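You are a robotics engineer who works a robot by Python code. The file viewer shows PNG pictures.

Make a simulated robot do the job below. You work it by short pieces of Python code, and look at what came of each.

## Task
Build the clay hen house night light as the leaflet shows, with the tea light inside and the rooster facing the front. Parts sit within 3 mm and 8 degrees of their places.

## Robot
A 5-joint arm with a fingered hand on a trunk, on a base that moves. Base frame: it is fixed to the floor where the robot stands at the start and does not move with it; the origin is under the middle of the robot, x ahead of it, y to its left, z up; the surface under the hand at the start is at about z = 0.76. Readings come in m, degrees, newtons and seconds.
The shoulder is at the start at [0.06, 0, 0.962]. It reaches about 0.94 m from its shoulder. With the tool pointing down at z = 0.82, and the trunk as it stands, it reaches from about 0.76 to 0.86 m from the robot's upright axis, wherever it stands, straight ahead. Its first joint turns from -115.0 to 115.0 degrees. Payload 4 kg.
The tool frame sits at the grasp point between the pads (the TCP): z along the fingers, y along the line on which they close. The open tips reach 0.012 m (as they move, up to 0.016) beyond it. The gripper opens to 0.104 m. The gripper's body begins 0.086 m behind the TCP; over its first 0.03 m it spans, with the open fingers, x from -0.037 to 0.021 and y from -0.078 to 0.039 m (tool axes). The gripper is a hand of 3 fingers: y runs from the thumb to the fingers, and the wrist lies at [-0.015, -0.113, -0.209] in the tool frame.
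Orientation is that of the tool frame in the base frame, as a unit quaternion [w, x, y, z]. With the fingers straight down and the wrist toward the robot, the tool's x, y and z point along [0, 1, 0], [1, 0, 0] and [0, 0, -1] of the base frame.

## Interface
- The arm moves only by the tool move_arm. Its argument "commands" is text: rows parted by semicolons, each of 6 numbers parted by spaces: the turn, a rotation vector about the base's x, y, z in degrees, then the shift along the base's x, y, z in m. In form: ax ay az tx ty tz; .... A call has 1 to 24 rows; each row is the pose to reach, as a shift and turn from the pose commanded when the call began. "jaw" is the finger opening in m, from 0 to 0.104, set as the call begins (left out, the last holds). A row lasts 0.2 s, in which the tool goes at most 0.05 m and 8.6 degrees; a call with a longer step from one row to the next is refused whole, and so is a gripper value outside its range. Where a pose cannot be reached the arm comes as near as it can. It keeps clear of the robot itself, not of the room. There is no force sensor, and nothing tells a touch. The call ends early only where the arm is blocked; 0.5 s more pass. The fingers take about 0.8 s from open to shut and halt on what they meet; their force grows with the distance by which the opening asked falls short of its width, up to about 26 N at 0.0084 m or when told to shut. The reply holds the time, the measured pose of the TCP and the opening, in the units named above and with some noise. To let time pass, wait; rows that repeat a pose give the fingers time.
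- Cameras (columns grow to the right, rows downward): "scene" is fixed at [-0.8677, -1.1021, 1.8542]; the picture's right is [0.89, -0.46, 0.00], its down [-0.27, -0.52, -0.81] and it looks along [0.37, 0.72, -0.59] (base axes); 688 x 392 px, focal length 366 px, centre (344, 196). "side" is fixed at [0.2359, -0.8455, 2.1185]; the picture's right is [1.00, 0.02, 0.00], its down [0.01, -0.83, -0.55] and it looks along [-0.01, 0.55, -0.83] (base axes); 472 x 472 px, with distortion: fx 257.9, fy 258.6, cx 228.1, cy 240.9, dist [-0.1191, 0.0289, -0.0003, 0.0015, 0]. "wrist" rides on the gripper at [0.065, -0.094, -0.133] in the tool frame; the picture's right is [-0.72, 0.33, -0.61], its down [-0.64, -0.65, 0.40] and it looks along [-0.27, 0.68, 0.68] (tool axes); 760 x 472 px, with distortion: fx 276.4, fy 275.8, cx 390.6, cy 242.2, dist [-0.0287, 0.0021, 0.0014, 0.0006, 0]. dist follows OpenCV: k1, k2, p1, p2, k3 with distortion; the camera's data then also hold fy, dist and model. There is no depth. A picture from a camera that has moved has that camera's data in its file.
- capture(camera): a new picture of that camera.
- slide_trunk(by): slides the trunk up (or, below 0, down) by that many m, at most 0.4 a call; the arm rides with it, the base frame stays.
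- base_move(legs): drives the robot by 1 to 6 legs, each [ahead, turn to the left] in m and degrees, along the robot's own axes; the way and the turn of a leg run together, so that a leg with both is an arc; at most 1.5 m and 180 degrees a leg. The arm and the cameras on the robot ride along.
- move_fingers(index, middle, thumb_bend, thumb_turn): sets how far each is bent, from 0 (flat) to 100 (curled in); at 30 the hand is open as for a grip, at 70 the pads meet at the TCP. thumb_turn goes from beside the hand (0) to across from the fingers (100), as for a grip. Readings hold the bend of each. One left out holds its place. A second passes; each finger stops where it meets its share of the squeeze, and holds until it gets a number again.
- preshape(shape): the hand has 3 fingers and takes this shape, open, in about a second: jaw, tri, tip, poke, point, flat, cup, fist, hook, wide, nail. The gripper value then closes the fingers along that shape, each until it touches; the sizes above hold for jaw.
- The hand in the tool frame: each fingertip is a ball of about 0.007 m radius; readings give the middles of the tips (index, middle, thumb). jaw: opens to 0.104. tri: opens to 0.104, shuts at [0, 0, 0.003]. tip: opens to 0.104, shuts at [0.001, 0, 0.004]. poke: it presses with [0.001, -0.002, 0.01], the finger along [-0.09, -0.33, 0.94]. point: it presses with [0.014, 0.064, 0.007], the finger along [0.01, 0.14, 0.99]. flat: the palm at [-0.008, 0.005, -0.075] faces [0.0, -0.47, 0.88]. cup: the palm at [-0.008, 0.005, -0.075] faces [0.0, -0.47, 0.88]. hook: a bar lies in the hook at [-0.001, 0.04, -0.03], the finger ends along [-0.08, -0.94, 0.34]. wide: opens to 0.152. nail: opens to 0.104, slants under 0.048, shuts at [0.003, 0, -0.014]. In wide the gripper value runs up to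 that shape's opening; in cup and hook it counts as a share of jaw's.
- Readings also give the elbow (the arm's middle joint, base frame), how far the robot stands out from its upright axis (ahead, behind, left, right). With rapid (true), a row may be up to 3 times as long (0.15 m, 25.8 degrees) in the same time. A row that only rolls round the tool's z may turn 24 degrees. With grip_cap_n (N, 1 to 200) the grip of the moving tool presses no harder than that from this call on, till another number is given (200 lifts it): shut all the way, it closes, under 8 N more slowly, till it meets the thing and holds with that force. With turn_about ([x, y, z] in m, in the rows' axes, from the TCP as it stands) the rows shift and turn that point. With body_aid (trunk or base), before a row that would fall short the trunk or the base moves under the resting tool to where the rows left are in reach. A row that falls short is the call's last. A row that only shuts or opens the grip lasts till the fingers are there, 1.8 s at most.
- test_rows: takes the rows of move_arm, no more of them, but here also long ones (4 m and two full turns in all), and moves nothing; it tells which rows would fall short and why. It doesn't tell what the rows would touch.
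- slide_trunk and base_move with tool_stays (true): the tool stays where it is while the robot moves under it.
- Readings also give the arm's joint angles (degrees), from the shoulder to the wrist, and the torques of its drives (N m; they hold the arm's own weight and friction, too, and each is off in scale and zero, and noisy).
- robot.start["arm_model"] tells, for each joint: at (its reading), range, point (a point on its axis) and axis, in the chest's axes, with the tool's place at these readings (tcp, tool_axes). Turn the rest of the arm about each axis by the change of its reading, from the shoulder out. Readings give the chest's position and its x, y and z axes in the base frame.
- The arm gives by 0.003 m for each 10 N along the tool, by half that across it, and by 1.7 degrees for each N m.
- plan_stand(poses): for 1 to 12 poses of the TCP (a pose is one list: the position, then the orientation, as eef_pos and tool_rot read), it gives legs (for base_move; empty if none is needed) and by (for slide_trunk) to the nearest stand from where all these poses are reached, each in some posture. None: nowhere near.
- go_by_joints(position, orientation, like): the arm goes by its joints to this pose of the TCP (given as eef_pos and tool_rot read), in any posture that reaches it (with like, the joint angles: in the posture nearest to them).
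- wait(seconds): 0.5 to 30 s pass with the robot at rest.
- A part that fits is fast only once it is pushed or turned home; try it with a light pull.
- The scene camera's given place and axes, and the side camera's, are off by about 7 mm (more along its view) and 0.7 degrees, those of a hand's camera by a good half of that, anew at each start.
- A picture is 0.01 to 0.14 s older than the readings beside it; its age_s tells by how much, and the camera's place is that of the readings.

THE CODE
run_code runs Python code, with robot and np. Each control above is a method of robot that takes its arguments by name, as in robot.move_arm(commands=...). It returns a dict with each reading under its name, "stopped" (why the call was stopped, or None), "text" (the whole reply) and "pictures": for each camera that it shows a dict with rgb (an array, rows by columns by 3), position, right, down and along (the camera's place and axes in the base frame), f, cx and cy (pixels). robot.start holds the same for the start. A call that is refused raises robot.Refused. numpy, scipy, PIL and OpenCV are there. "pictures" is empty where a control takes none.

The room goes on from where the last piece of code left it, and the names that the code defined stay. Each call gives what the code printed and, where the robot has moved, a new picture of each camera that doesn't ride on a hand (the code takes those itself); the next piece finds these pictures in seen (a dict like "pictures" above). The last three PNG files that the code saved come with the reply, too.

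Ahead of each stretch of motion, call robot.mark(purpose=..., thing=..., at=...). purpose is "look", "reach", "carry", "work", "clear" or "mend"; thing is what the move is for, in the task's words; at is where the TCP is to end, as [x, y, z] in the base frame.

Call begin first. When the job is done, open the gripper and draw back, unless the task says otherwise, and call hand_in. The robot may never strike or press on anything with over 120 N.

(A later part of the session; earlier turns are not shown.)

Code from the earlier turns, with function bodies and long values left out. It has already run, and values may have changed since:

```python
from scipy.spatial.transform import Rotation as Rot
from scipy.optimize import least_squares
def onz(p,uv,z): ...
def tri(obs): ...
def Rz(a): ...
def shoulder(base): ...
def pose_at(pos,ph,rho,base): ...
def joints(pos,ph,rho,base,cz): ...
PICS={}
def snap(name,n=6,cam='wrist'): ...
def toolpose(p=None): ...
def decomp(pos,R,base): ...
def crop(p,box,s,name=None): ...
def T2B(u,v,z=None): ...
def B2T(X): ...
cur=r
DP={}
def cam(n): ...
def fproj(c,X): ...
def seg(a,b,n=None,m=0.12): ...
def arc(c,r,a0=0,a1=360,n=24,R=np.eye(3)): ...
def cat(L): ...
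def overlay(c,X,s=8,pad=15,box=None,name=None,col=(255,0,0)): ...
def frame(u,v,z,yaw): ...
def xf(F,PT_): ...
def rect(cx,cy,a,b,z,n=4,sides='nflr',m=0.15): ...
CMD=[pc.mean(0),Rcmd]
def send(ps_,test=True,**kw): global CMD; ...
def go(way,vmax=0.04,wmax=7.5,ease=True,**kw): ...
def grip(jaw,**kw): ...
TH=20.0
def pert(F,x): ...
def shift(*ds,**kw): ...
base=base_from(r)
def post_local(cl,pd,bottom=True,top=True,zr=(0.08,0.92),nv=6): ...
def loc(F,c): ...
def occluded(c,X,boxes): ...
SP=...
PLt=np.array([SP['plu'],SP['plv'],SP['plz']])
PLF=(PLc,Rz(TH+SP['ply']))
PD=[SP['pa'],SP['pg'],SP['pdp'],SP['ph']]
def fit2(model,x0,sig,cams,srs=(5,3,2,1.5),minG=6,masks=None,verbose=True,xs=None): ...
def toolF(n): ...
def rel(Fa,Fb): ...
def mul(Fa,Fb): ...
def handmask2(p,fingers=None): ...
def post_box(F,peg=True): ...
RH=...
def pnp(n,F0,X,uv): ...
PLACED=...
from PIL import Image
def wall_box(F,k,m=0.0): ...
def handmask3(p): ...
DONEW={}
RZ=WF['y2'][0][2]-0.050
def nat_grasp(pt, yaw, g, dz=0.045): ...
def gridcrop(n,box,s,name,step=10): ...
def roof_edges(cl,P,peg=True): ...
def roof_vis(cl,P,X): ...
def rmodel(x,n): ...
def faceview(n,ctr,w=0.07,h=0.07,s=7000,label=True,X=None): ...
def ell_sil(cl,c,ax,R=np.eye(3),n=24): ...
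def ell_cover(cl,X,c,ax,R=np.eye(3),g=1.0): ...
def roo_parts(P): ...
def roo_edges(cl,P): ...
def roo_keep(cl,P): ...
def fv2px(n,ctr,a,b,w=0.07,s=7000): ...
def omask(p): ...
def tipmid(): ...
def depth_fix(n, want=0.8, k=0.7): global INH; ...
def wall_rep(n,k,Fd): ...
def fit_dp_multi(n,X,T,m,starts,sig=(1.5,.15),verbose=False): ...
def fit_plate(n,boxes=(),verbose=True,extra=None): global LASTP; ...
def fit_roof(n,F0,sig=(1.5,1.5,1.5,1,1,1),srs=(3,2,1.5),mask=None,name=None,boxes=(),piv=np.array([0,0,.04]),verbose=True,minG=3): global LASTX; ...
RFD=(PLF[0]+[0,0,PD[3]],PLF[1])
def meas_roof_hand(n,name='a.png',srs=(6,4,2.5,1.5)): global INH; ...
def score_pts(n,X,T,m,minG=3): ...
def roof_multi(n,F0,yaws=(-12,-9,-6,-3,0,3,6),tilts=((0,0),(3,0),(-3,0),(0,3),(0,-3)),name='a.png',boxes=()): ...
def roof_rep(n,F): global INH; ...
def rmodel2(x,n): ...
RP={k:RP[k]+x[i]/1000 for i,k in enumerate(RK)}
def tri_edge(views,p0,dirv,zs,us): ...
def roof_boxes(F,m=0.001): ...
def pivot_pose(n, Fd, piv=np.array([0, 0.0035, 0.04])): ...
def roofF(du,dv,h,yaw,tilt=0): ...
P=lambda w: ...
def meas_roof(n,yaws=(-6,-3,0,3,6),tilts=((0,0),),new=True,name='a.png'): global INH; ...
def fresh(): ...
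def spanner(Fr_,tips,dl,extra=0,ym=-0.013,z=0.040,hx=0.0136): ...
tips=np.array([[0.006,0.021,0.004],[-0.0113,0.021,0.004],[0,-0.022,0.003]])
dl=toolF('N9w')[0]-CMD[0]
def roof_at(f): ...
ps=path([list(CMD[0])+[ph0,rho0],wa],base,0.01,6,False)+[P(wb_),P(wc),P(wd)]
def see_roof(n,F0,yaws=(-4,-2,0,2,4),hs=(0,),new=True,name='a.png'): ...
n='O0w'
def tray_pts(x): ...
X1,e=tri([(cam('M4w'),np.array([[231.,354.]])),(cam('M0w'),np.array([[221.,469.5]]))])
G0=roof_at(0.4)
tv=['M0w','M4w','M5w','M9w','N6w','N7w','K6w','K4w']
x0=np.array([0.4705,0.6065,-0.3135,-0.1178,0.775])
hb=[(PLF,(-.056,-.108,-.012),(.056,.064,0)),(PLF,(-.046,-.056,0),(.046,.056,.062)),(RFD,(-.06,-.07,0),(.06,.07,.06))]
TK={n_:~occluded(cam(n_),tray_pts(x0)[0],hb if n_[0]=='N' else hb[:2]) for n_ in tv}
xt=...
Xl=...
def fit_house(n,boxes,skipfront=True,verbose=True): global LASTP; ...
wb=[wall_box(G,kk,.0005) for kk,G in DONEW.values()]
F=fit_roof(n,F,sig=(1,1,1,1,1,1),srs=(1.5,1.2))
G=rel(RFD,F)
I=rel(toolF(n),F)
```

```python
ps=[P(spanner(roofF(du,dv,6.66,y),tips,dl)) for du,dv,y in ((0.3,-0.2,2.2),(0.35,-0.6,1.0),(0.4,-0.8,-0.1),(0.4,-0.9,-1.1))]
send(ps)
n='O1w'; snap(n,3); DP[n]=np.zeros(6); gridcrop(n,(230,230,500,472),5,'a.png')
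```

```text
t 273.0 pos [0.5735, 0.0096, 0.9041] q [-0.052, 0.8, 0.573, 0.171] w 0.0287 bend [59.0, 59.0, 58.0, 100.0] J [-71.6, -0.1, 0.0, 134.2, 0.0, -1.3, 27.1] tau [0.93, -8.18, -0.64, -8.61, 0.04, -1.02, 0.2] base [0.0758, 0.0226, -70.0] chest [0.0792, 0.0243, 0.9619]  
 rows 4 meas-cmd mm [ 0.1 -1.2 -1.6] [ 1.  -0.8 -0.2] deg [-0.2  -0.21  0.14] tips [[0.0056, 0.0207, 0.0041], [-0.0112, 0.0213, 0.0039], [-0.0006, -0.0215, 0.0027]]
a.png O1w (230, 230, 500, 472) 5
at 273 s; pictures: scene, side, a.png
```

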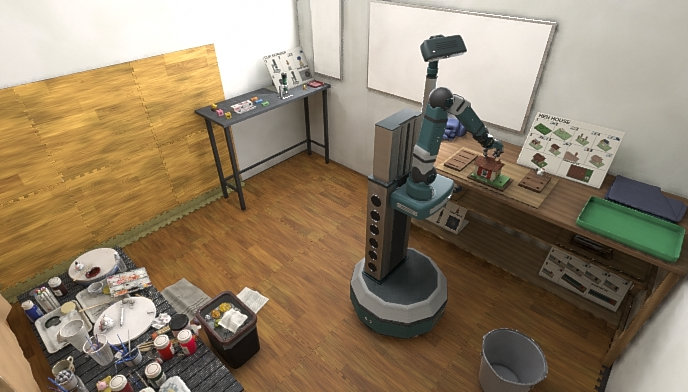

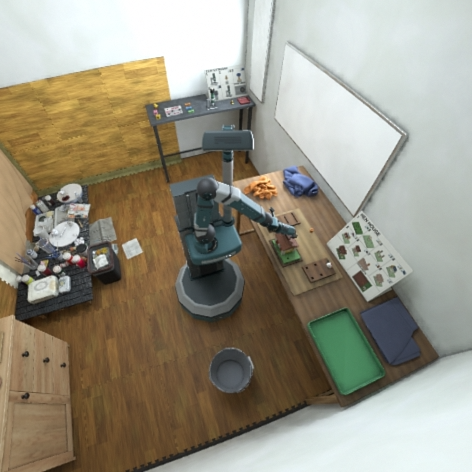

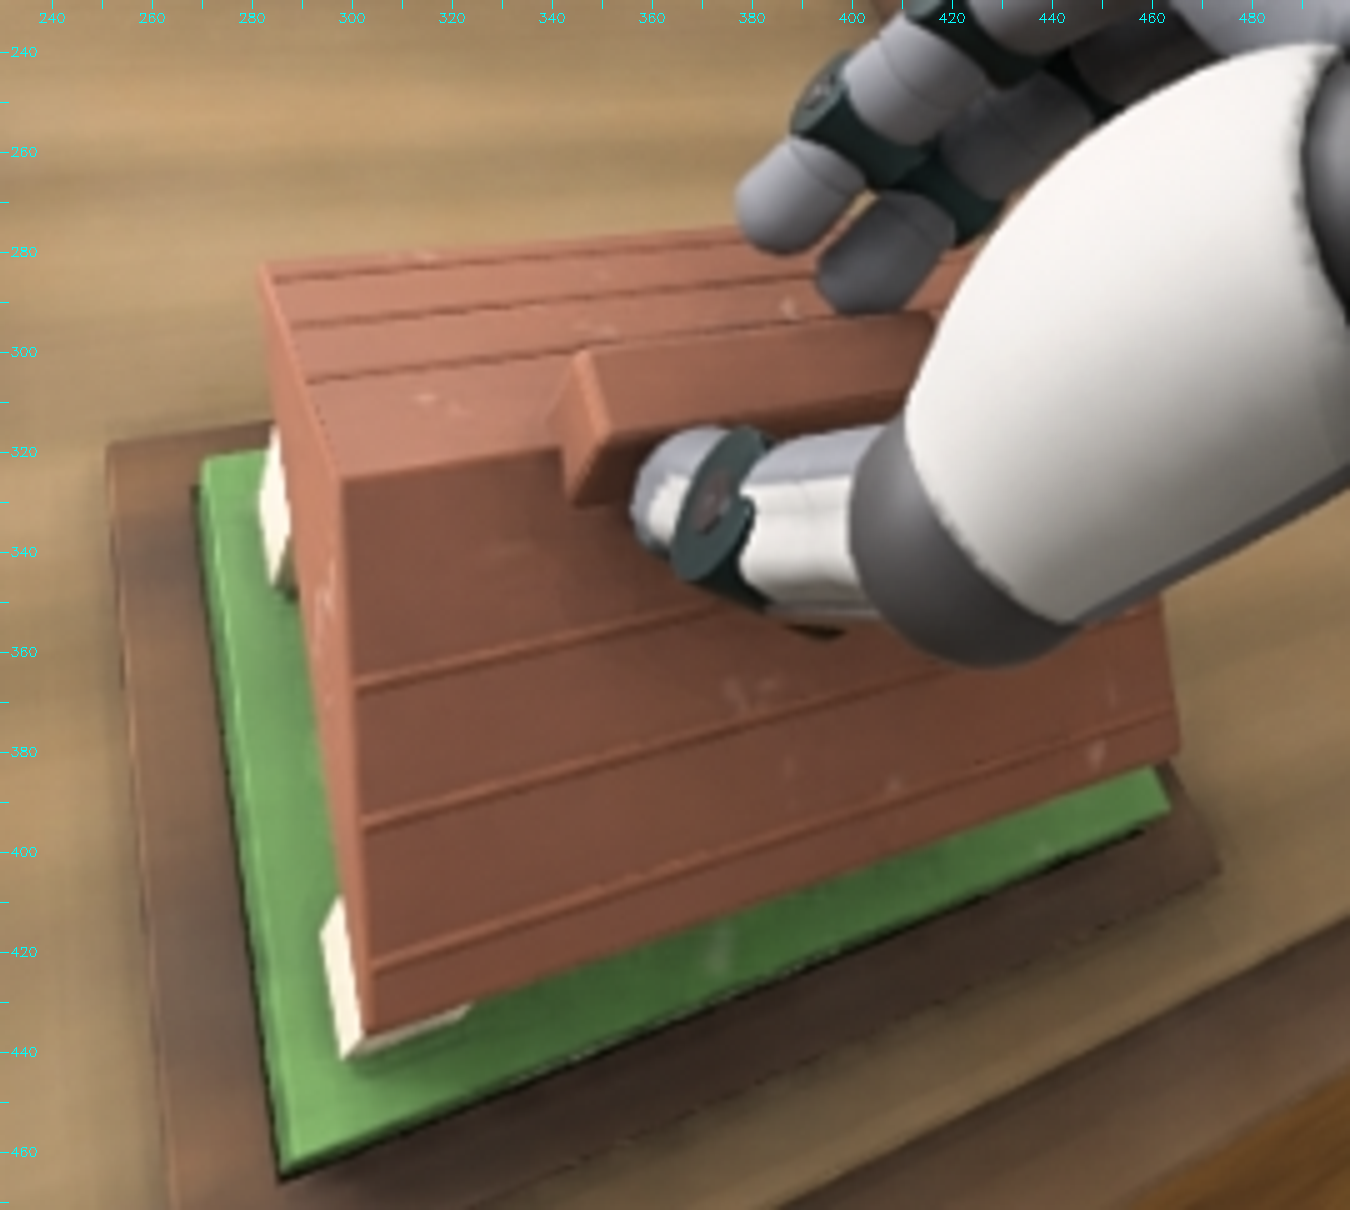

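```python
def roof_corners(n,F0,uv,name='a.png',skipfront=True):
    wb=[wall_box(G,kk,.0005) for kk,G in DONEW.values()]
    fit_house(n,wb+roof_boxes(F0,.003),skipfront)
    F=pnp(n,F0,Xl,uv) if uv is not None else F0
    F=fit_roof(n,F,sig=(1,1,1,1,1,1),srs=(1.5,1.2)); G=rel(RFD,F); print('roof off mm',(G[0]*1000).round(2),'turn',Rot.from_matrix(G[1]).as_rotvec(degrees=True).round(2))
    I=rel(toolF(n),F); print(((np.array(PICS[n]['reading']['fingertips'])-I[0])@I[1]*1000).round(1).tolist(),'true-cmd',((toolF(n)[0]-CMD[0])*1000).round(1))
    overlay(cam(n),np.vstack([LASTX,LASTP]),name=name,pad=15,s=5,col=(0,255,255)); return F
F=roof_corners('O1w',roofF(0,0,3,0),[(282,282),(298,325),(302.8,436),(465,379),(345.5,300),(351.5,318)])
```

```text
plate fit [ 0.27  0.23 -0.33 -0.02 -0.03 -0.  ] score 25.9 of 36
pnp res [-0.5 -0.4  0.3  0.1  1.1 -0.3  0.1  0.9 -0.3 -0.8 -0.7  0.6]
 fit [-0.3989  0.5198  0.8755 -0.6837 -0.4427 -0.1398]  sd [0.0938 0.0542 0.1686 0.1123 0.1144 0.062 ] n 105 med px 0.22
roof off mm [-0.74 -0.68  1.33] turn [ 0.66 -0.11 -1.01]
[[23.6, -0.1, 50.3], [14.6, -13.4, 45.2], [-13.0, 21.1, 44.5]] true-cmd [ 0.4 -0.9 -2. ]
a.png (235, 257, 480, 472) 5
at 273 s; pictures: a.png
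```

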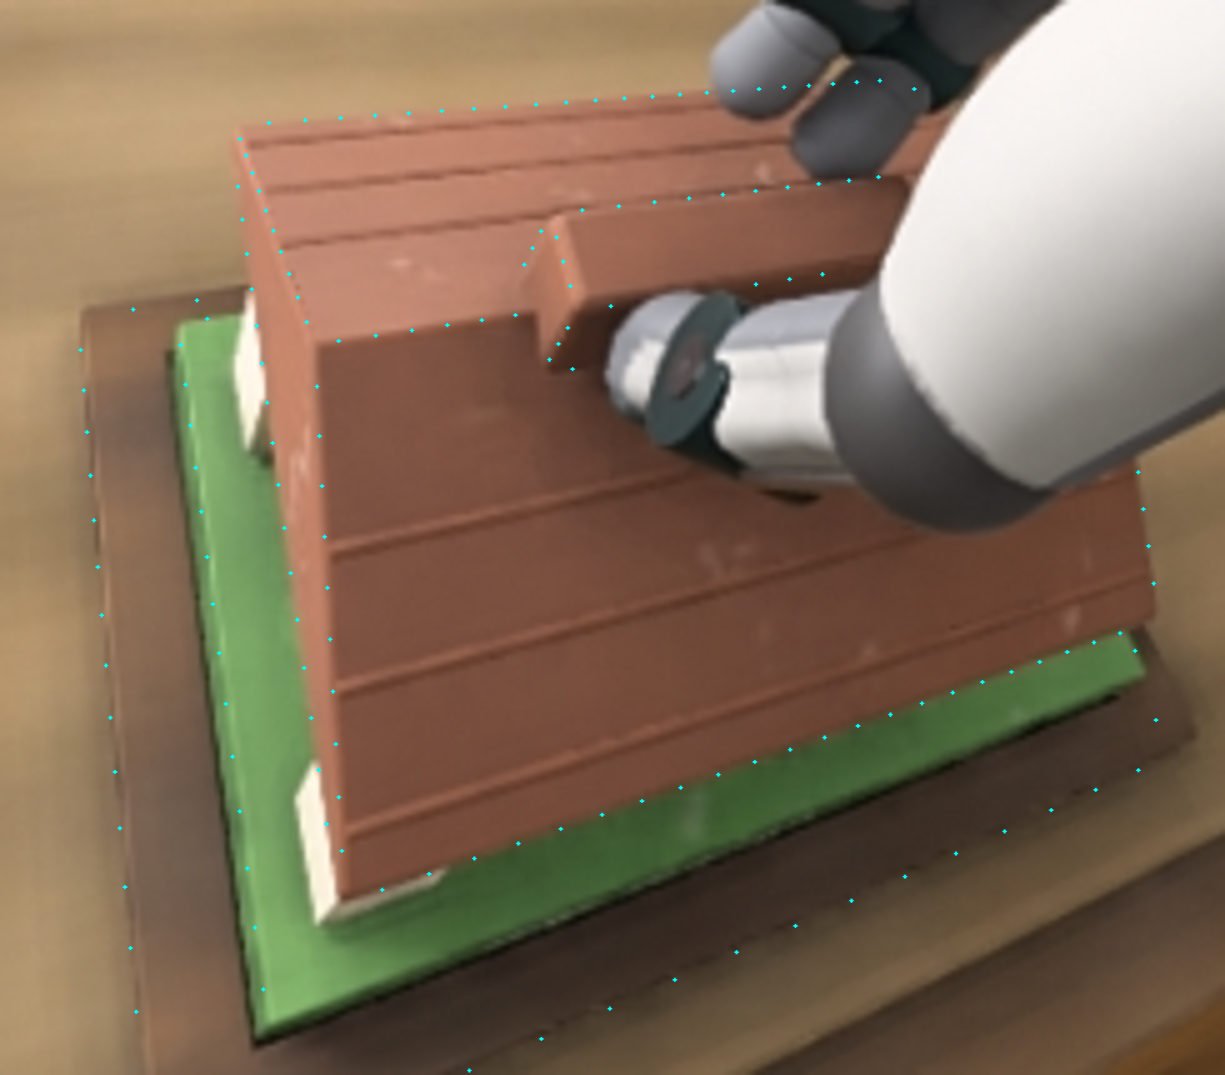

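```python
ROOF=(F[0]+T2B(0.0003,-0.0003,-0.0009),RFD[1]@Rz(-1.0))
def chim_edges(cl,r,h,ri,bottom=True,nv=5):
    a=np.degrees(np.arctan2(cl[1],cl[0])); b=np.degrees(np.arccos(r/np.hypot(cl[0],cl[1])))
    L=[arc((0,0,h),r,0,360,28),arc((0,0,h),ri,0,360,16)]
    if bottom: L.append(arc((0,0,0),r,a-b+10,a+b-10,12))
    for s_ in(-1,1):
        e=np.array([np.cos(np.radians(a+s_*b)),np.sin(np.radians(a+s_*b)),0])*r; L.append(seg(e,e+[0,0,h],nv,.15))
    return cat(L)
cv_=['K2w','K4w','K6w','M0w','M4w','M9w','N5w','N6w','N9w','O0w']
CF0=frame(0.761,-0.140,0.7657,0)
cv_=[n for n in cv_ if (lambda uv:10<uv[0]<750 and 10<uv[1]<462 and handmask3(PICS[n])[int(uv[1]),int(uv[0])]==0)(fproj(cam(n),CF0[0][None]+[0,0,.015])[0])]; print(cv_)
cc={n:cam(n) for n in cv_}; CCL={n:loc(CF0,cc[n]) for n in cv_}
def cmodel(x,n):
    j=6+3*cv_.index(n); X,T=xf((CF0[0]+x[:3]/1000,CF0[1]),chim_edges(CCL[n],x[3]/1000,x[4]/1000,x[5]/1000)); return X-x[j:j+3]/1000,T
x=fit2(cmodel,np.r_[0,0,0,10,29,4.5,np.zeros(3*len(cv_))],[3,3,2,1,2,1]+[.6]*(3*len(cv_)),cc,(4,3,2,1.5),5,None,False)
CF=(CF0[0]+x[:3]/1000,CF0[1]); CH=x[3:6]/1000; print(B2T(CF[0]),x[3:6],x[6:].reshape(-1,3).round(1))
ims=[faceview(n,CF[0]+[0,0,.015],w=.06,h=.06,X=cmodel(x,n)[0]) for n in (cv_*2)[:8]]
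Image.fromarray(np.vstack([np.hstack(ims[:4]),np.hstack(ims[4:8])])).save('a.png')
print('leaflet corner',[B2T(a_) for a_ in tri([(cam('K6w'),np.array([[122.5,274.5]])),(cam('M0w'),np.array([[383.,208.]]))])[:1]])
print('leaflet top-left',[B2T(a_) for a_ in tri([(cam('M4w'),np.array([[531.,95.]])),(cam('N5w'),np.array([[518.,79.]])),(cam('M0w'),np.array([[475.,23.]]))])[:1]])
print('leaflet bottom right',B2T(onz(cam('K6w'),[[288,129]],0.76)[0]))
```

```text
['K2w', 'K4w', 'K6w', 'M0w', 'M4w', 'M9w', 'N5w', 'N6w', 'N9w', 'O0w']
[ 0.7615 -0.1401  0.767 ] [ 9.407  25.8741  4.5824] [[-0.2 -0.2 -0.5]
 [ 0.2 -0.   0.3]
 [ 0.2  0.4  0.4]
 [ 0.2  0.   0.2]
 [ 0.3  0.   0.5]
 [ 0.3 -0.7  0. ]
 [-1.   0.6 -1. ]
 [ 0.4 -1.   0.1]
 [-0.2 -0.  -0.4]
 [-0.2  0.9  0.2]]
leaflet corner [array([ 0.8235, -0.2577,  0.753 ])]
leaflet top-left [array([ 0.9661, -0.2465,  1.0223])]
leaflet bottom right [ 0.8393 -0.6809  0.76  ]
at 273 s; pictures: a.png
```

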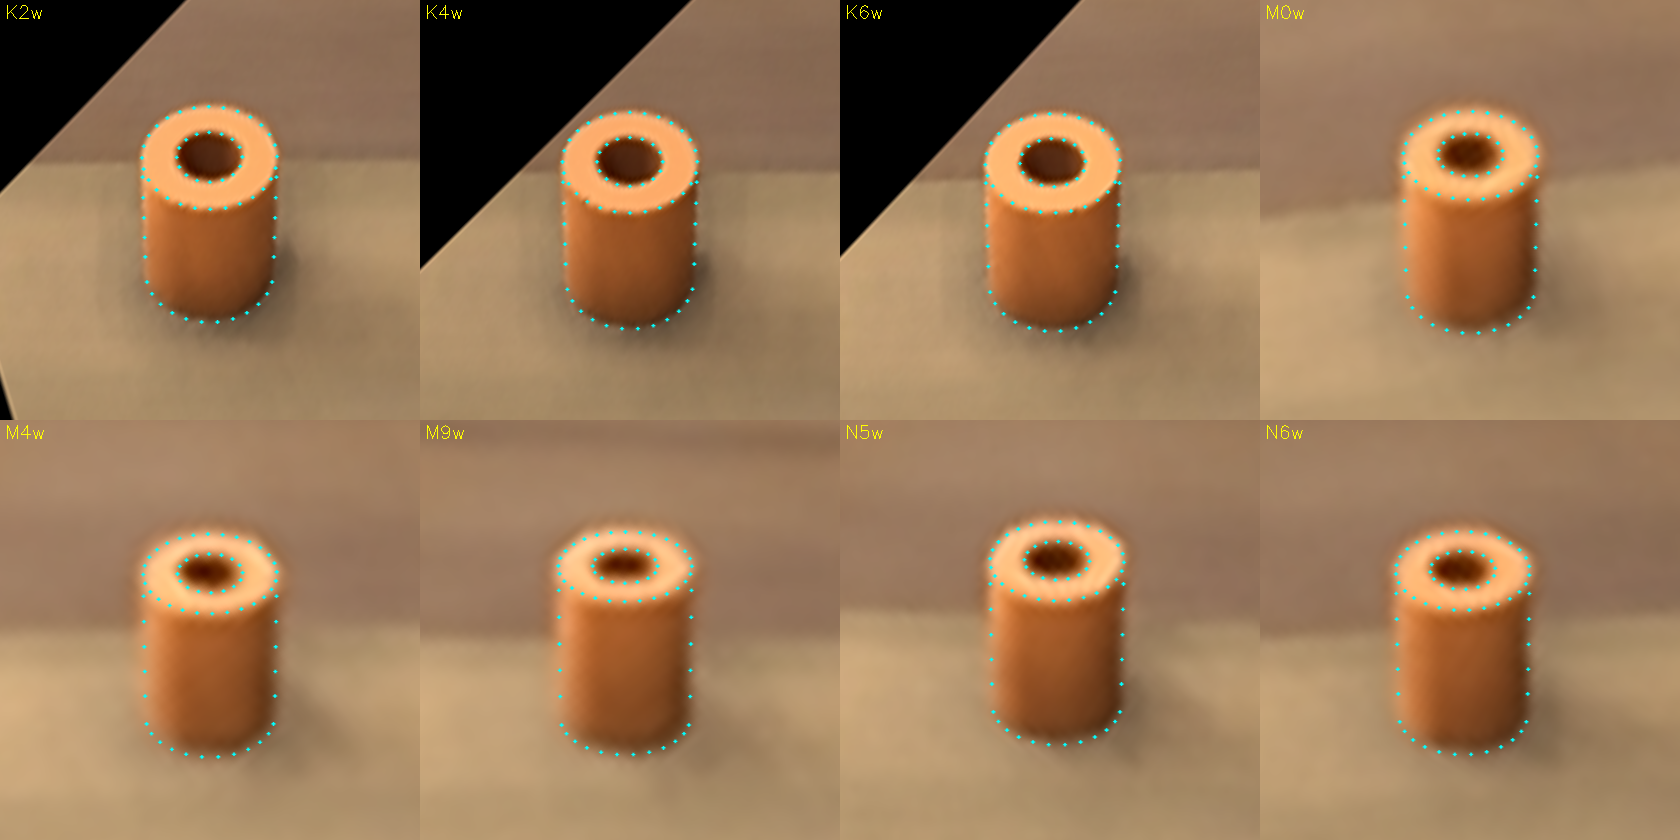

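```python
gC=np.array([-0.0018,0.0005,0.0035])
pt=CF[0]+[0,0,0.0165]; azc=np.degrees(np.arctan2(*(pt[:2]-shoulder(base))[::-1]))
pos,ph,rho,R=nat_grasp(pt,azc,gC,dz=0.02); print(B2T(pos),ph,rho,joints(pos,ph,rho,base,.962).round())
pc=pos-np.array([0.001,-0.0003,-0.0018]); az0,ph0,rho0=decomp(*CMD,base); p0=CMD[0].copy()
robot.mark(purpose='clear',thing='roof',at=[float(x) for x in p0+[0,0,0.024]])
shift([0,0,0.007],[0,0,0.024],test=False)
robot.mark(purpose='reach',thing='chimney',at=[float(x) for x in pos])
way=[list(p0+T2B(0.05,0.012,0.034))+[ph0+2,rho0-8],list(pc+T2B(-0.06,-0.012,0.095))+[ph,rho+4],list(pc+T2B(-0.003,0,0.035))+[ph,rho],list(pc)+[ph,rho]]
go(way,vmax=0.038,jaw=0.04)
def fit_chim(n,F0,sig,srs=(4,2.5,1.5),name='a.png',boxes=(),bottom=True,mask=None):
    global LASTX
    c=cam(n); X,T=chim_edges(loc(F0,c),*CH,bottom=bottom,nv=7); k=~occluded(c,xf(F0,(X,T))[0],boxes); X,T=X[k],T[k]
    m=handmask3(PICS[n]) if mask is None else mask; piv=np.array([0,0,.016])
    def mk(x):
        G=pert((F0[0]+F0[1]@piv,F0[1]),np.r_[x[:3]/1000,x[3:],0]); return G[0]-G[1]@piv,G[1]
    x=fit2(lambda x,n_:xf(mk(x),(X,T)),np.zeros(5),sig,{n:c},srs,5,{n:m},True); F=mk(x)
    Xw=xf(F,(X,T))[0]; uv=fproj(c,Xw).astype(int); LASTX=Xw[m[np.clip(uv[:,1],0,471),np.clip(uv[:,0],0,759)]==0]
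    if name: overlay(c,LASTX,name=name,pad=30,s=10,col=(0,255,255))
    return F
n='Q0w'; snap(n,3); DP[n]=np.zeros(6)
F=fit_chim(n,CF,(2,2,1.5,.1,.1),srs=(5,3,2,1.5)); G=rel(toolF(n),F)
print('tips',((np.array(cur['fingertips'])-G[0])@G[1]*1000).round(1).tolist(),'closing point',((gC-G[0])@G[1]*1000).round(1))
```

```text
[ 0.7611 -0.1382  0.787 ] 51.15963152945752 -1.328983639528614 [-83.  43.  85.  13.  -1.]
t 274.2 pos [0.5718, 0.0115, 0.9278] q [-0.052, 0.799, 0.574, 0.171] w 0.0287 bend [59.0, 59.0, 58.0, 100.0] J [-71.7, -3.0, 0.0, 132.5, 0.0, 3.2, 27.1] tau [0.35, -6.93, -0.12, -9.5, -0.01, -1.11, 0.14] base [0.0758, 0.0226, -70.0] chest [0.0792, 0.0243, 0.9619]  
 rows 2 meas-cmd mm [ 0.4 -0.6 -0.1] [-0.7  1.1 -0.5] deg [-0.16 -0.21  0.28] tips [[0.0056, 0.0207, 0.0041], [-0.0112, 0.0213, 0.0039], [-0.0006, -0.0215, 0.0027]]
t 276.5 pos [0.7624, 0.1306, 0.7888] q [0.015, 0.618, 0.786, 0.008] w 0.0398 bend [55.0, 54.0, 54.0, 100.0] J [-82.6, 43.4, 0.0, 84.6, 0.0, 13.2, -1.3] tau [0.85, -18.33, -0.59, -9.65, 0.03, -1.01, 0.22] base [0.0758, 0.0226, -70.0] chest [0.0792, 0.0244, 0.9619]  
 rows 9 meas-cmd mm [ 3.1 -0.7 -0.8] [ 1.  -0.2 -0. ] deg [-0.03 -0.15  0.02] tips [[0.0065, 0.0265, 0.0037], [-0.0107, 0.0277, 0.0028], [-0.0002, -0.0283, 0.0026]]
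 fit [ 1.3173 -0.9828  1.4506 -0.0792  0.0109]  sd [0.3411 0.1394 0.3877 0.095  0.0954] n 67 med px 0.11
a.png (329, 251, 436, 350) 10
tips [[27.7, 5.7, 16.6], [27.0, -11.5, 17.8], [-27.5, 5.1, 15.9]] closing point [ 0.9  0.3 16. ]
at 276 s; pictures: scene, side, a.png
```

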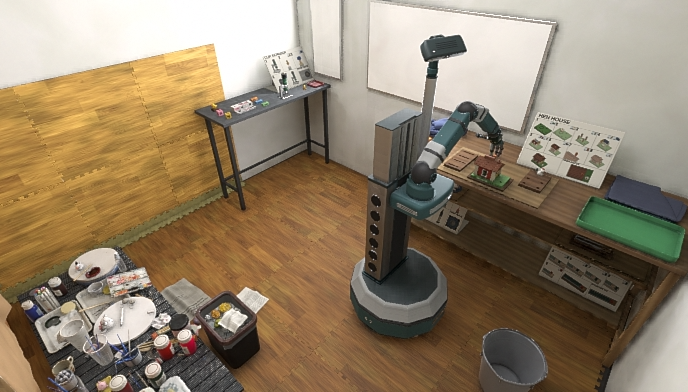

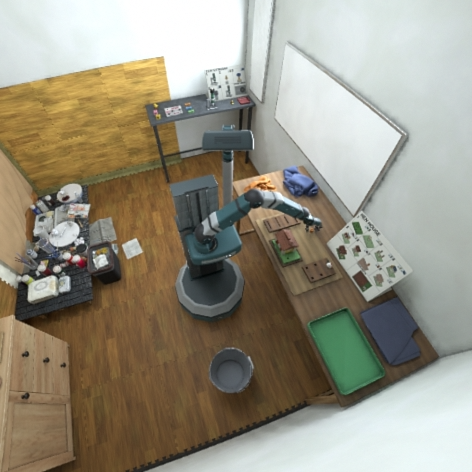

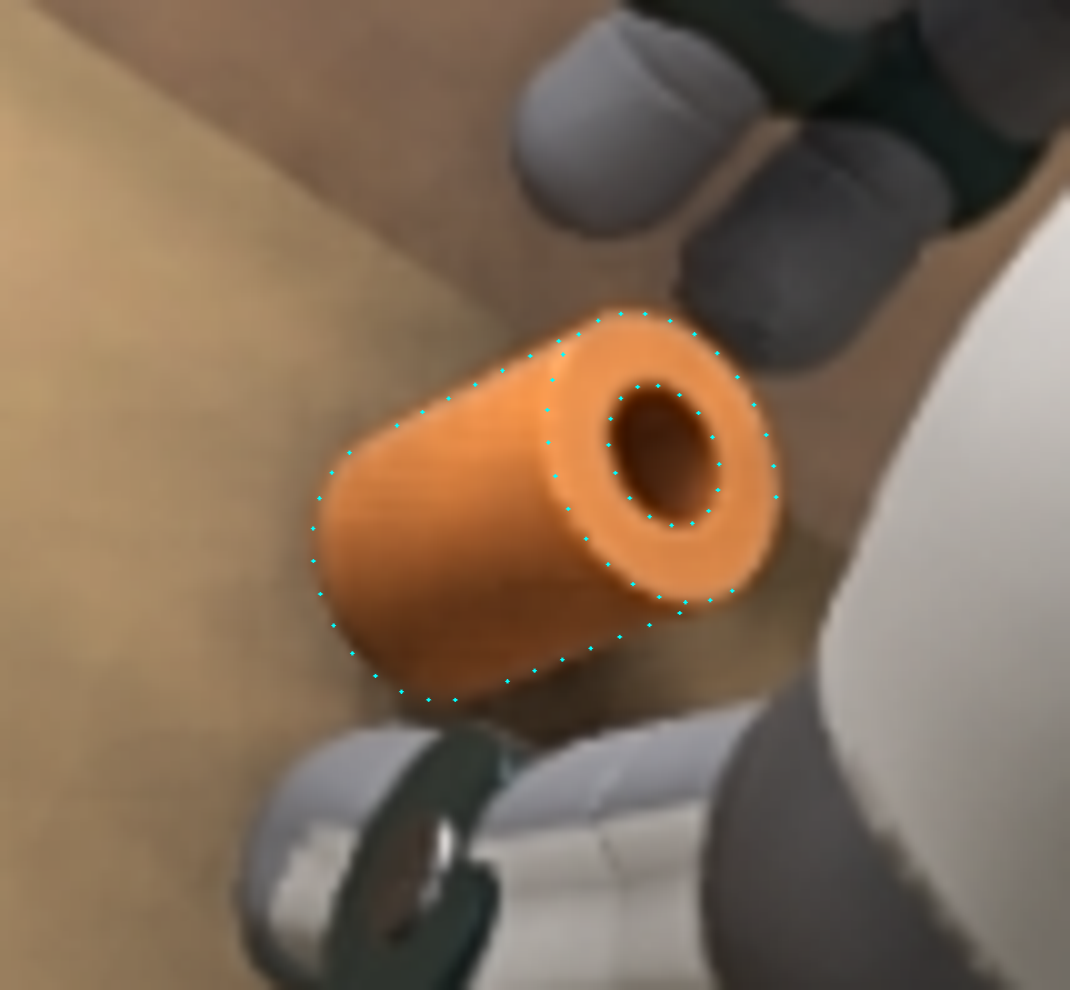

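```python
grip(0.0,grip_cap_n=7)
n='Q1w'; snap(n,3); DP[n]=np.zeros(6)
F=fit_chim(n,F,(2,2,1.5,2,2),srs=(5,3,2,1.5)); INH=rel(toolF(n),F)
print('tips',((np.array(cur['fingertips'])-INH[0])@INH[1]*1000).round(1).tolist(),B2T(F[0]),B2T(F[1][:,2]))
```

```text
t 278.4 pos [0.7622, 0.1305, 0.7891] q [0.015, 0.618, 0.786, 0.009] w 0.0101 bend [68.0, 68.0, 63.0, 100.0] J [-82.6, 43.3, 0.0, 84.7, 0.0, 13.1, -1.3] tau [0.05, -18.73, -0.53, -9.3, 0.08, -0.9, 0.17] base [0.0758, 0.0226, -70.0] chest [0.0792, 0.0244, 0.9619]  
 rows 1 meas-cmd mm [ 3.  -0.8 -0.5] [ 0.8 -0.3  0.3] deg [ 0.01 -0.19 -0.02] tips [[0.006, 0.0097, 0.0032], [-0.0107, 0.0103, 0.0041], [-0.0005, -0.0174, 0.0034]]
 fit [-1.4797 -1.7808 -0.5868 -1.5412 -0.7814]  sd [0.7723 0.2644 0.804  0.3626 0.6335] n 50 med px 0.19
a.png (329, 255, 435, 344) 10
tips [[12.8, 8.1, 17.6], [11.6, -8.5, 16.5], [-14.8, 4.7, 16.5]] [ 0.7604 -0.1431  0.7679] [-0.003   0.0312  0.9995]
at 278 s; pictures: scene, side, a.png
```

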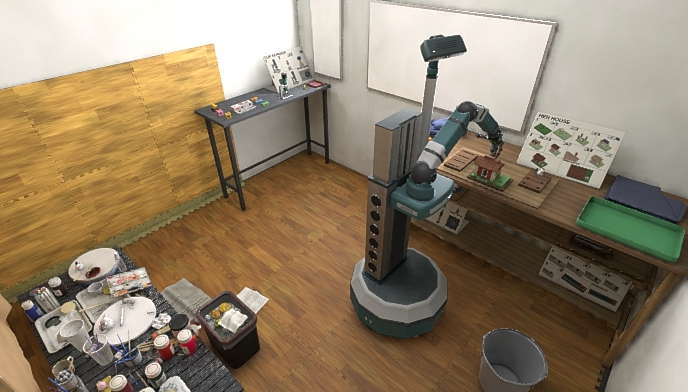

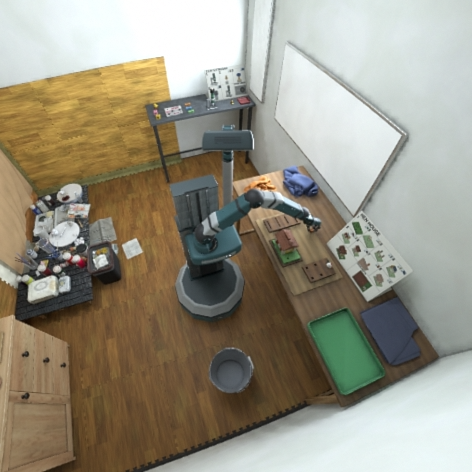

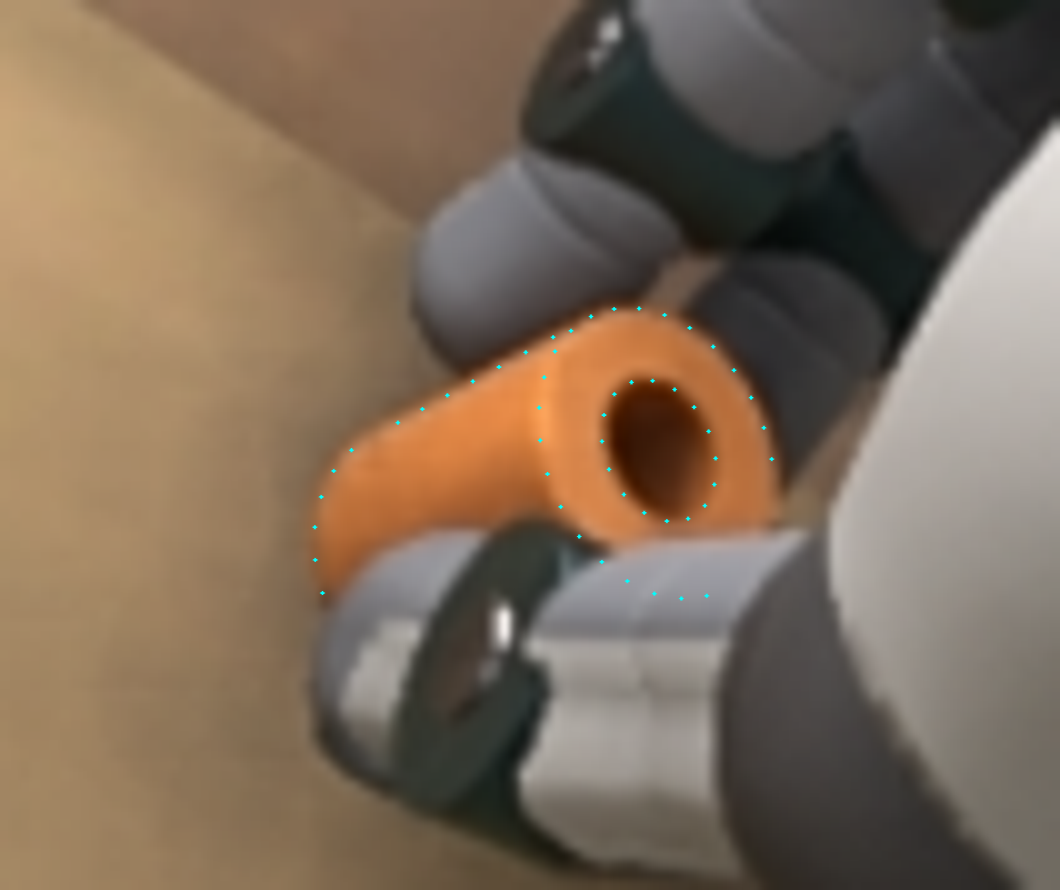

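```python
def peg_F(Fr_,h): return Fr_[0]+Fr_[1]@[0,RP['by'],RP['pz']+h],Fr_[1]
def chim_pose(n,Ft):
    # keep the tube upright, its turn about its own axis is free
    Fn=mul(toolF(n),INH); inh=rel(CMD,Fn)
    def mk(x):
        pos=Ft[0].copy()
        for i in range(4): R=pose_at(pos,x[0],x[1],base)[0]; pos=Ft[0]-R@inh[0]
        return pos,R
    s=least_squares(lambda x:(mk(x)[1]@inh[1][:,2]-Ft[1][:,2])*57,decomp(*CMD,base)[1:]); return list(mk(s.x)[0])+list(s.x)
INH=(INH[0],INH[1]@Rot.from_rotvec(-0.5*Rot.from_matrix(Rz(-TH)@F[1]).as_rotvec()*[1,1,0]).as_matrix())
w=chim_pose('Q1w',peg_F(ROOF,0.010)); az0,ph0,rho0=decomp(*CMD,base); p0=CMD[0].copy(); pe=np.array(w[:3]); print(B2T(pe),w[3:])
robot.mark(purpose='carry',thing='chimney',at=[float(x) for x in pe-[0,0,0.021]])
go([list(p0+[0,0,0.03])+[ph0,rho0],list(p0+T2B(-0.05,-0.022,0.115))+[ph0,rho0],list(pe+T2B(0.05,0.022,0.018))+w[3:],w],vmax=0.036)
def chim_boxes(F): return [(F,(-.009,-.009,0),(.009,.009,.026))]
def meas_chim(n,new=True,name='a.png',srs=(4,2.5,1.5),bottom=True):
    global INH,ROOFN
    if new: snap(n,3)
    DP[n]=np.zeros(6); F=fit_chim(n,mul(toolF(n),INH),(1,1,1,2,2),srs=srs,name=None,bottom=bottom); XC=LASTX.copy(); INH=rel(toolF(n),F)
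    best=None
    for d in ([0,0,0],[2,0,0],[-2,0,0],[0,2,0],[0,-2,0],[0,0,2],[0,0,-2]):
        G=fit_roof(n,(ROOF[0]+np.array(d)/1000,ROOF[1]),sig=(1.5,1.5,1.5,.3,.3,.4),srs=(2.5,1.5),boxes=chim_boxes(F),verbose=False); cl=loc(G,cam(n)); X,T=roof_edges(cl,RP); k=roof_vis(cl,RP,X)
        sc=score_pts(n,*xf(G,(X[k],T[k])),handmask3(PICS[n]))
        if best is None or sc>best[0]: best=(sc,G,LASTX.copy())
    ROOFN=best[1]; G=rel(peg_F(ROOFN,0),F)
    print(n,'foot over peg top mm',(G[0]*1000).round(2),'lean deg',np.degrees(G[1][:2,2]).round(1),'tips',((np.array(cur['fingertips'])-INH[0])@INH[1]*1000).round(1).tolist(),'roof seen at',(rel(RFD,ROOFN)[0]*1000).round(1))
    overlay(cam(n),np.vstack([XC,best[2]]),name=name,pad=15,s=6,col=(0,255,255)); return F
F=meas_chim('Q2w'); overlay(cam('Q2w'),LASTX[:1],box=(300,250,420,370),s=9,name='b.png');
```

```text
[ 0.5391 -0.2324  0.9309] [np.float64(51.35036006486413), np.float64(0.07171728859213523)]
t 281.1 pos [0.5872, -0.0341, 0.9295] q [0.01, 0.72, 0.694, 0.013] w 0.009 bend [69.0, 68.0, 63.0, 100.0] J [-68.2, 2.2, 0.0, 121.1, 0.0, 17.9, 0.3] tau [0.68, -8.33, 0.07, -10.32, 0.03, -0.77, 0.1] base [0.0758, 0.0226, -70.0] chest [0.0791, 0.0243, 0.9619]  
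 rows 11 meas-cmd mm [ 2.6  0.9 -0.7] [ 1.1 -0.1 -1.4] deg [ 0.06 -0.17  0.01] tips [[0.0066, 0.0084, 0.0033], [-0.0105, 0.009, 0.0046], [-0.0005, -0.0174, 0.0034]]
 fit [ 0.0887 -0.3096 -0.3872 -1.7438 -0.2425]  sd [0.4335 0.288  0.5517 0.4043 0.5355] n 49 med px 0.19
Q2w foot over peg top mm [0.49 2.4  7.44] lean deg [0.5 2.1] tips [[11.5, 9.4, 18.0], [10.2, -7.6, 16.2], [-14.9, 5.2, 17.0]] roof seen at [-0.2 -1.4  2.8]
a.png (145, 217, 420, 415) 5
b.png (300, 250, 420, 370) 9
at 281 s; pictures: scene, side, a.png, b.png
```

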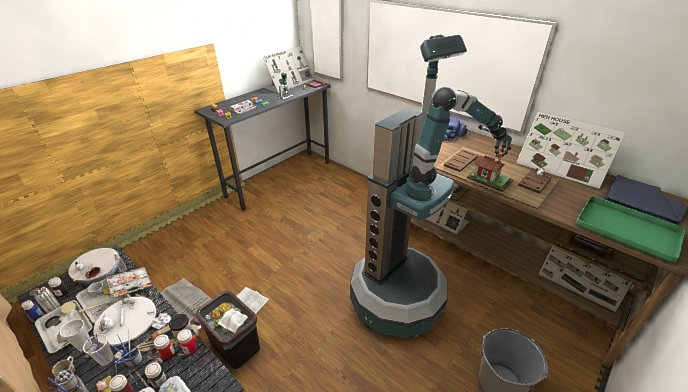

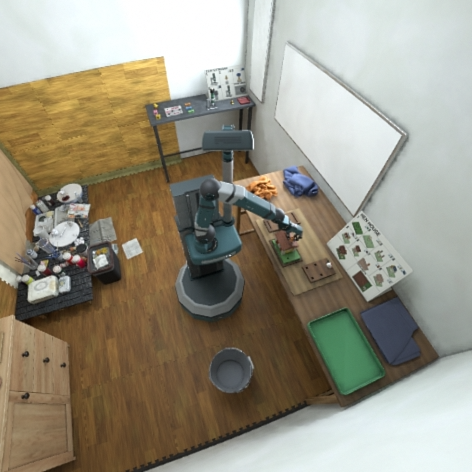

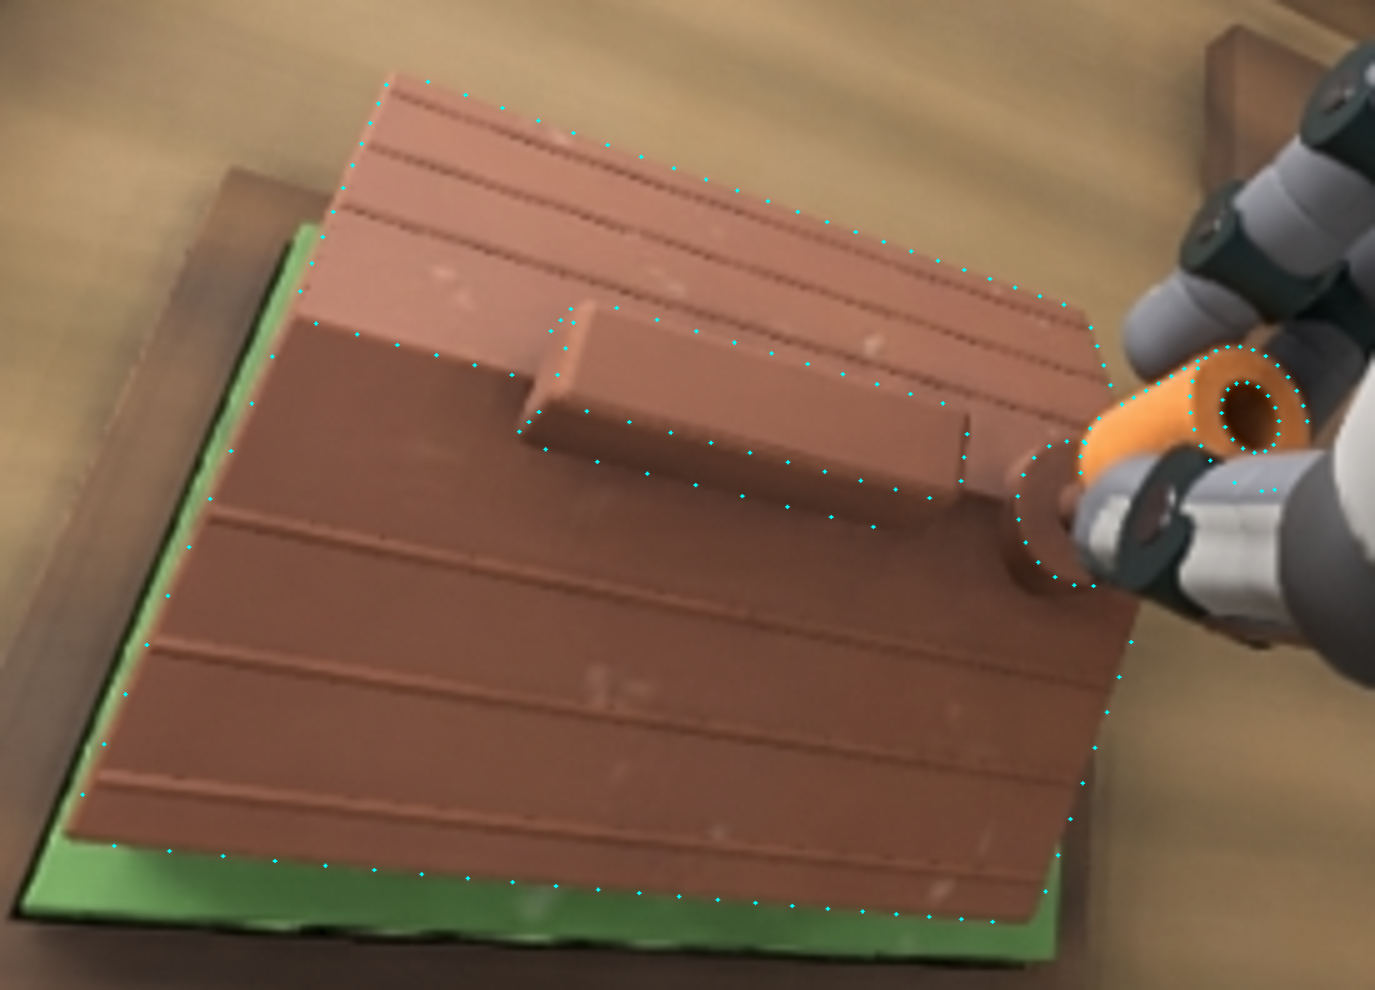

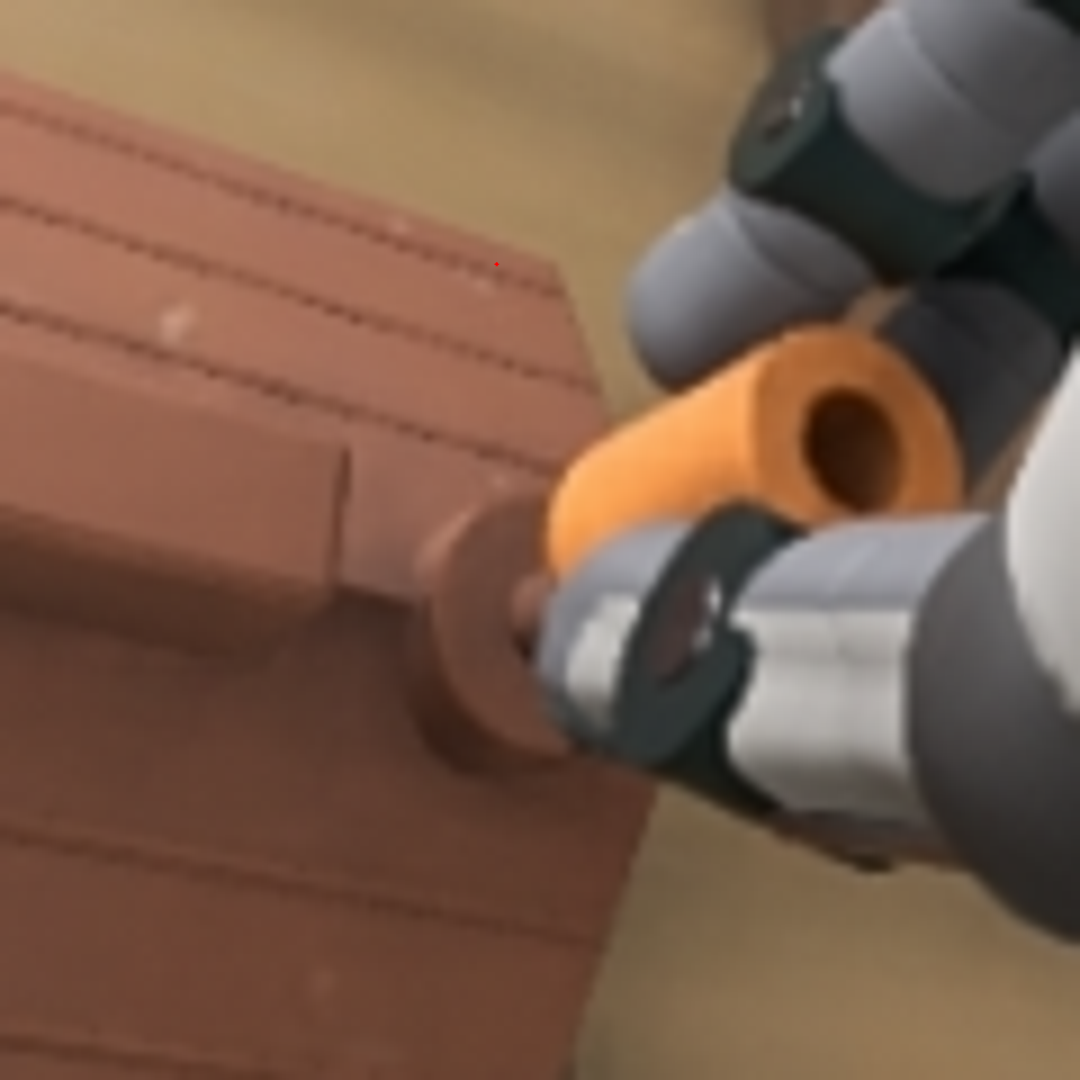

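```python
Image.fromarray(np.vstack([np.array(crop(PICS['Q2w'],(0,0,760,472),1.6)),np.array(crop(PICS['Q0w'],(0,0,760,472),1.6))])).save('a.png')
```

```text
at 281 s; pictures: a.png
```

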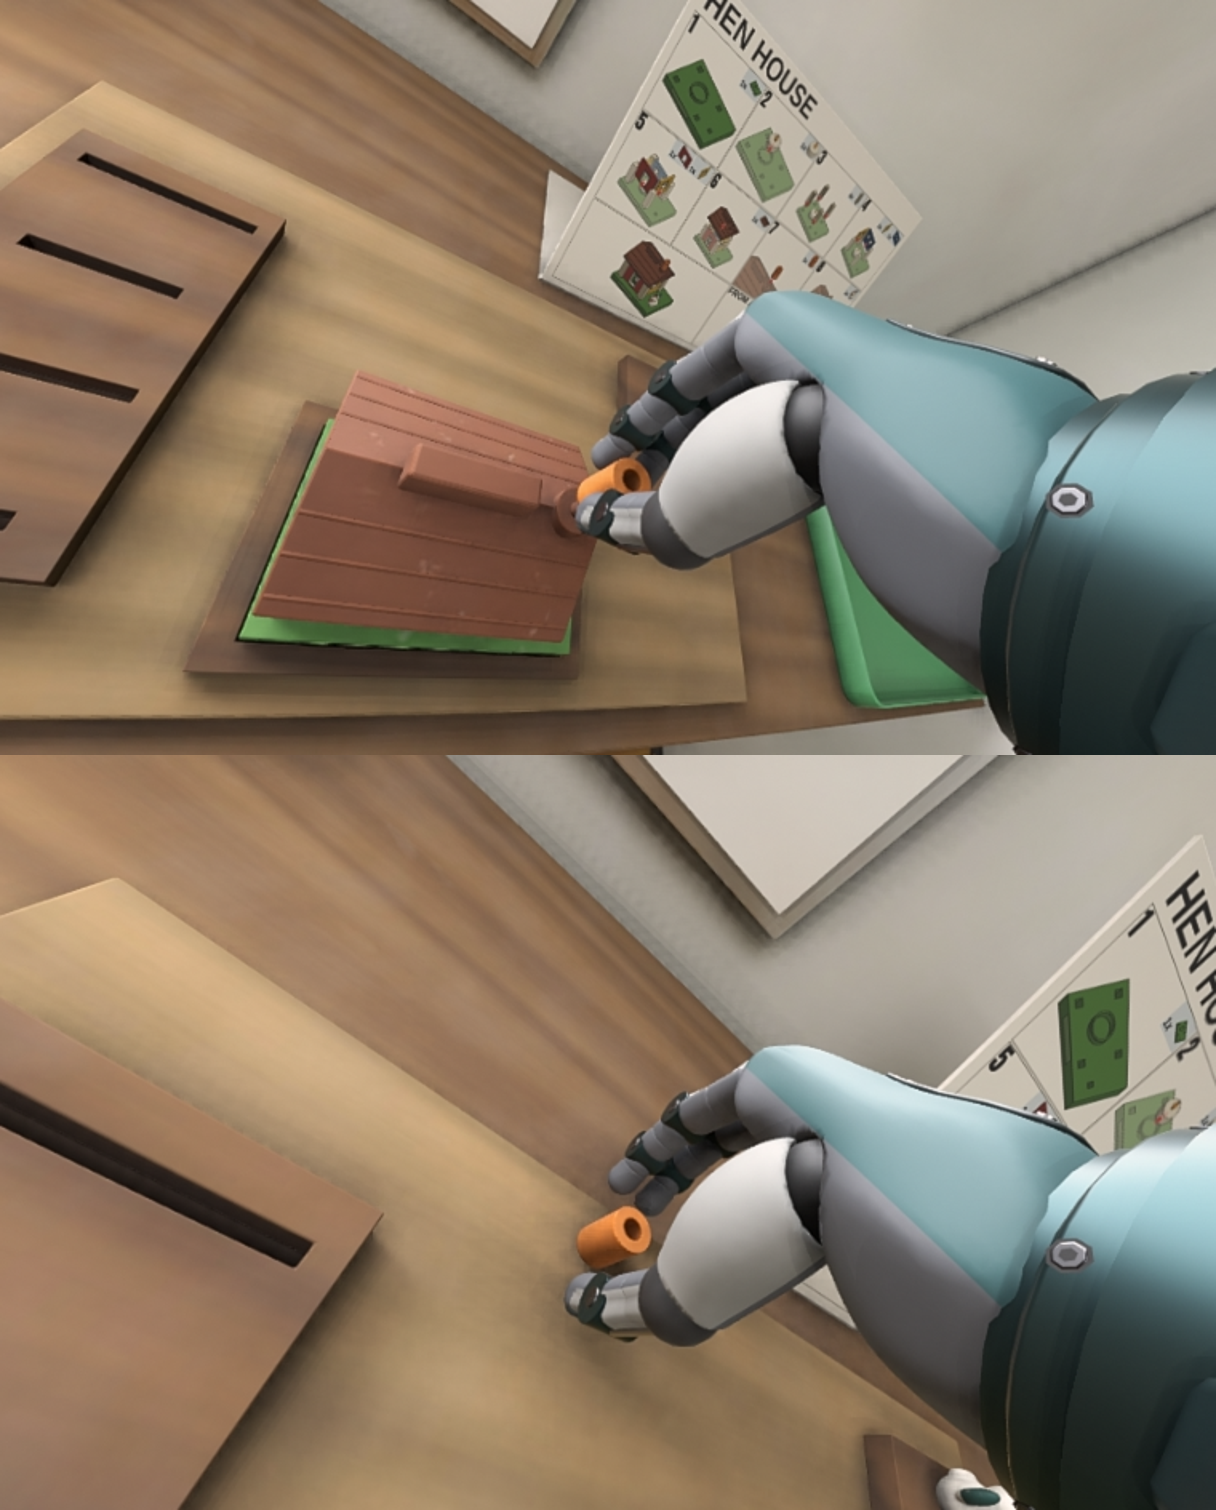

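```python
def land_pts(x):
    L=[]
    for i in range(4):
        u0,u1,v0,v1=x[4*i:4*i+4]; z=x[16]; C=[T2B(u0,v0,z),T2B(u0,v1,z),T2B(u1,v1,z),T2B(u1,v0,z)]
        L+=[seg(C[j],C[(j+1)%4],10 if j%2==0 else 2,.08 if j%2==0 else .3) for j in range(4)]
    u0,u1,v0,v1,z=x[17:22]; C=[T2B(u0,v0,z),T2B(u0,v1,z),T2B(u1,v1,z),T2B(u1,v0,z)]
    L+=[seg(C[j],C[(j+1)%4],30,.03) for j in range(4)]
    return cat(L)
lv=['M4w','M5w','M7w','M8w','M9w','N6w','N7w','N9w','M0w','K6w']
c_=cam('M4w'); print([B2T(p_).round(4) for p_ in onz(c_,[[139,227],[146,223],[202,261],[197,266],[184,189],[188,187],[253,230],[250,234],[234,171],[238,169],[278,198],[275,201],[259,147],[262,146],[309,182],[307,184]],RZ)])
print([B2T(p_).round(4) for p_ in onz(c_,[[18,252],[272,126]],0.767)],B2T(onz(cam('Q2w'),[[466,438]],0.767)[0]))
```

```text
[array([0.5167, 0.0198, 0.7827]), array([0.5235, 0.0196, 0.7827]), array([ 0.5231, -0.041 ,  0.7827]), array([ 0.5164, -0.0416,  0.7827]), array([0.5774, 0.0303, 0.7827]), array([0.5824, 0.0301, 0.7827]), array([ 0.5853, -0.0506,  0.7827]), array([ 0.5788, -0.0518,  0.7827]), array([0.6397, 0.0194, 0.7827]), array([0.6463, 0.019 , 0.7827]), array([ 0.6468, -0.0406,  0.7827]), array([ 0.6397, -0.0412,  0.7827]), array([0.7027, 0.0311, 0.7827]), array([0.7081, 0.0303, 0.7827]), array([ 0.7075, -0.0509,  0.7827]), array([ 0.7015, -0.0512,  0.7827])]
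[array([0.4539, 0.0615, 0.767 ]), array([0.7791, 0.0607, 0.767 ])] [ 0.4545 -0.4955  0.767 ]
at 281 s; pictures: none, as the robot has not moved
```

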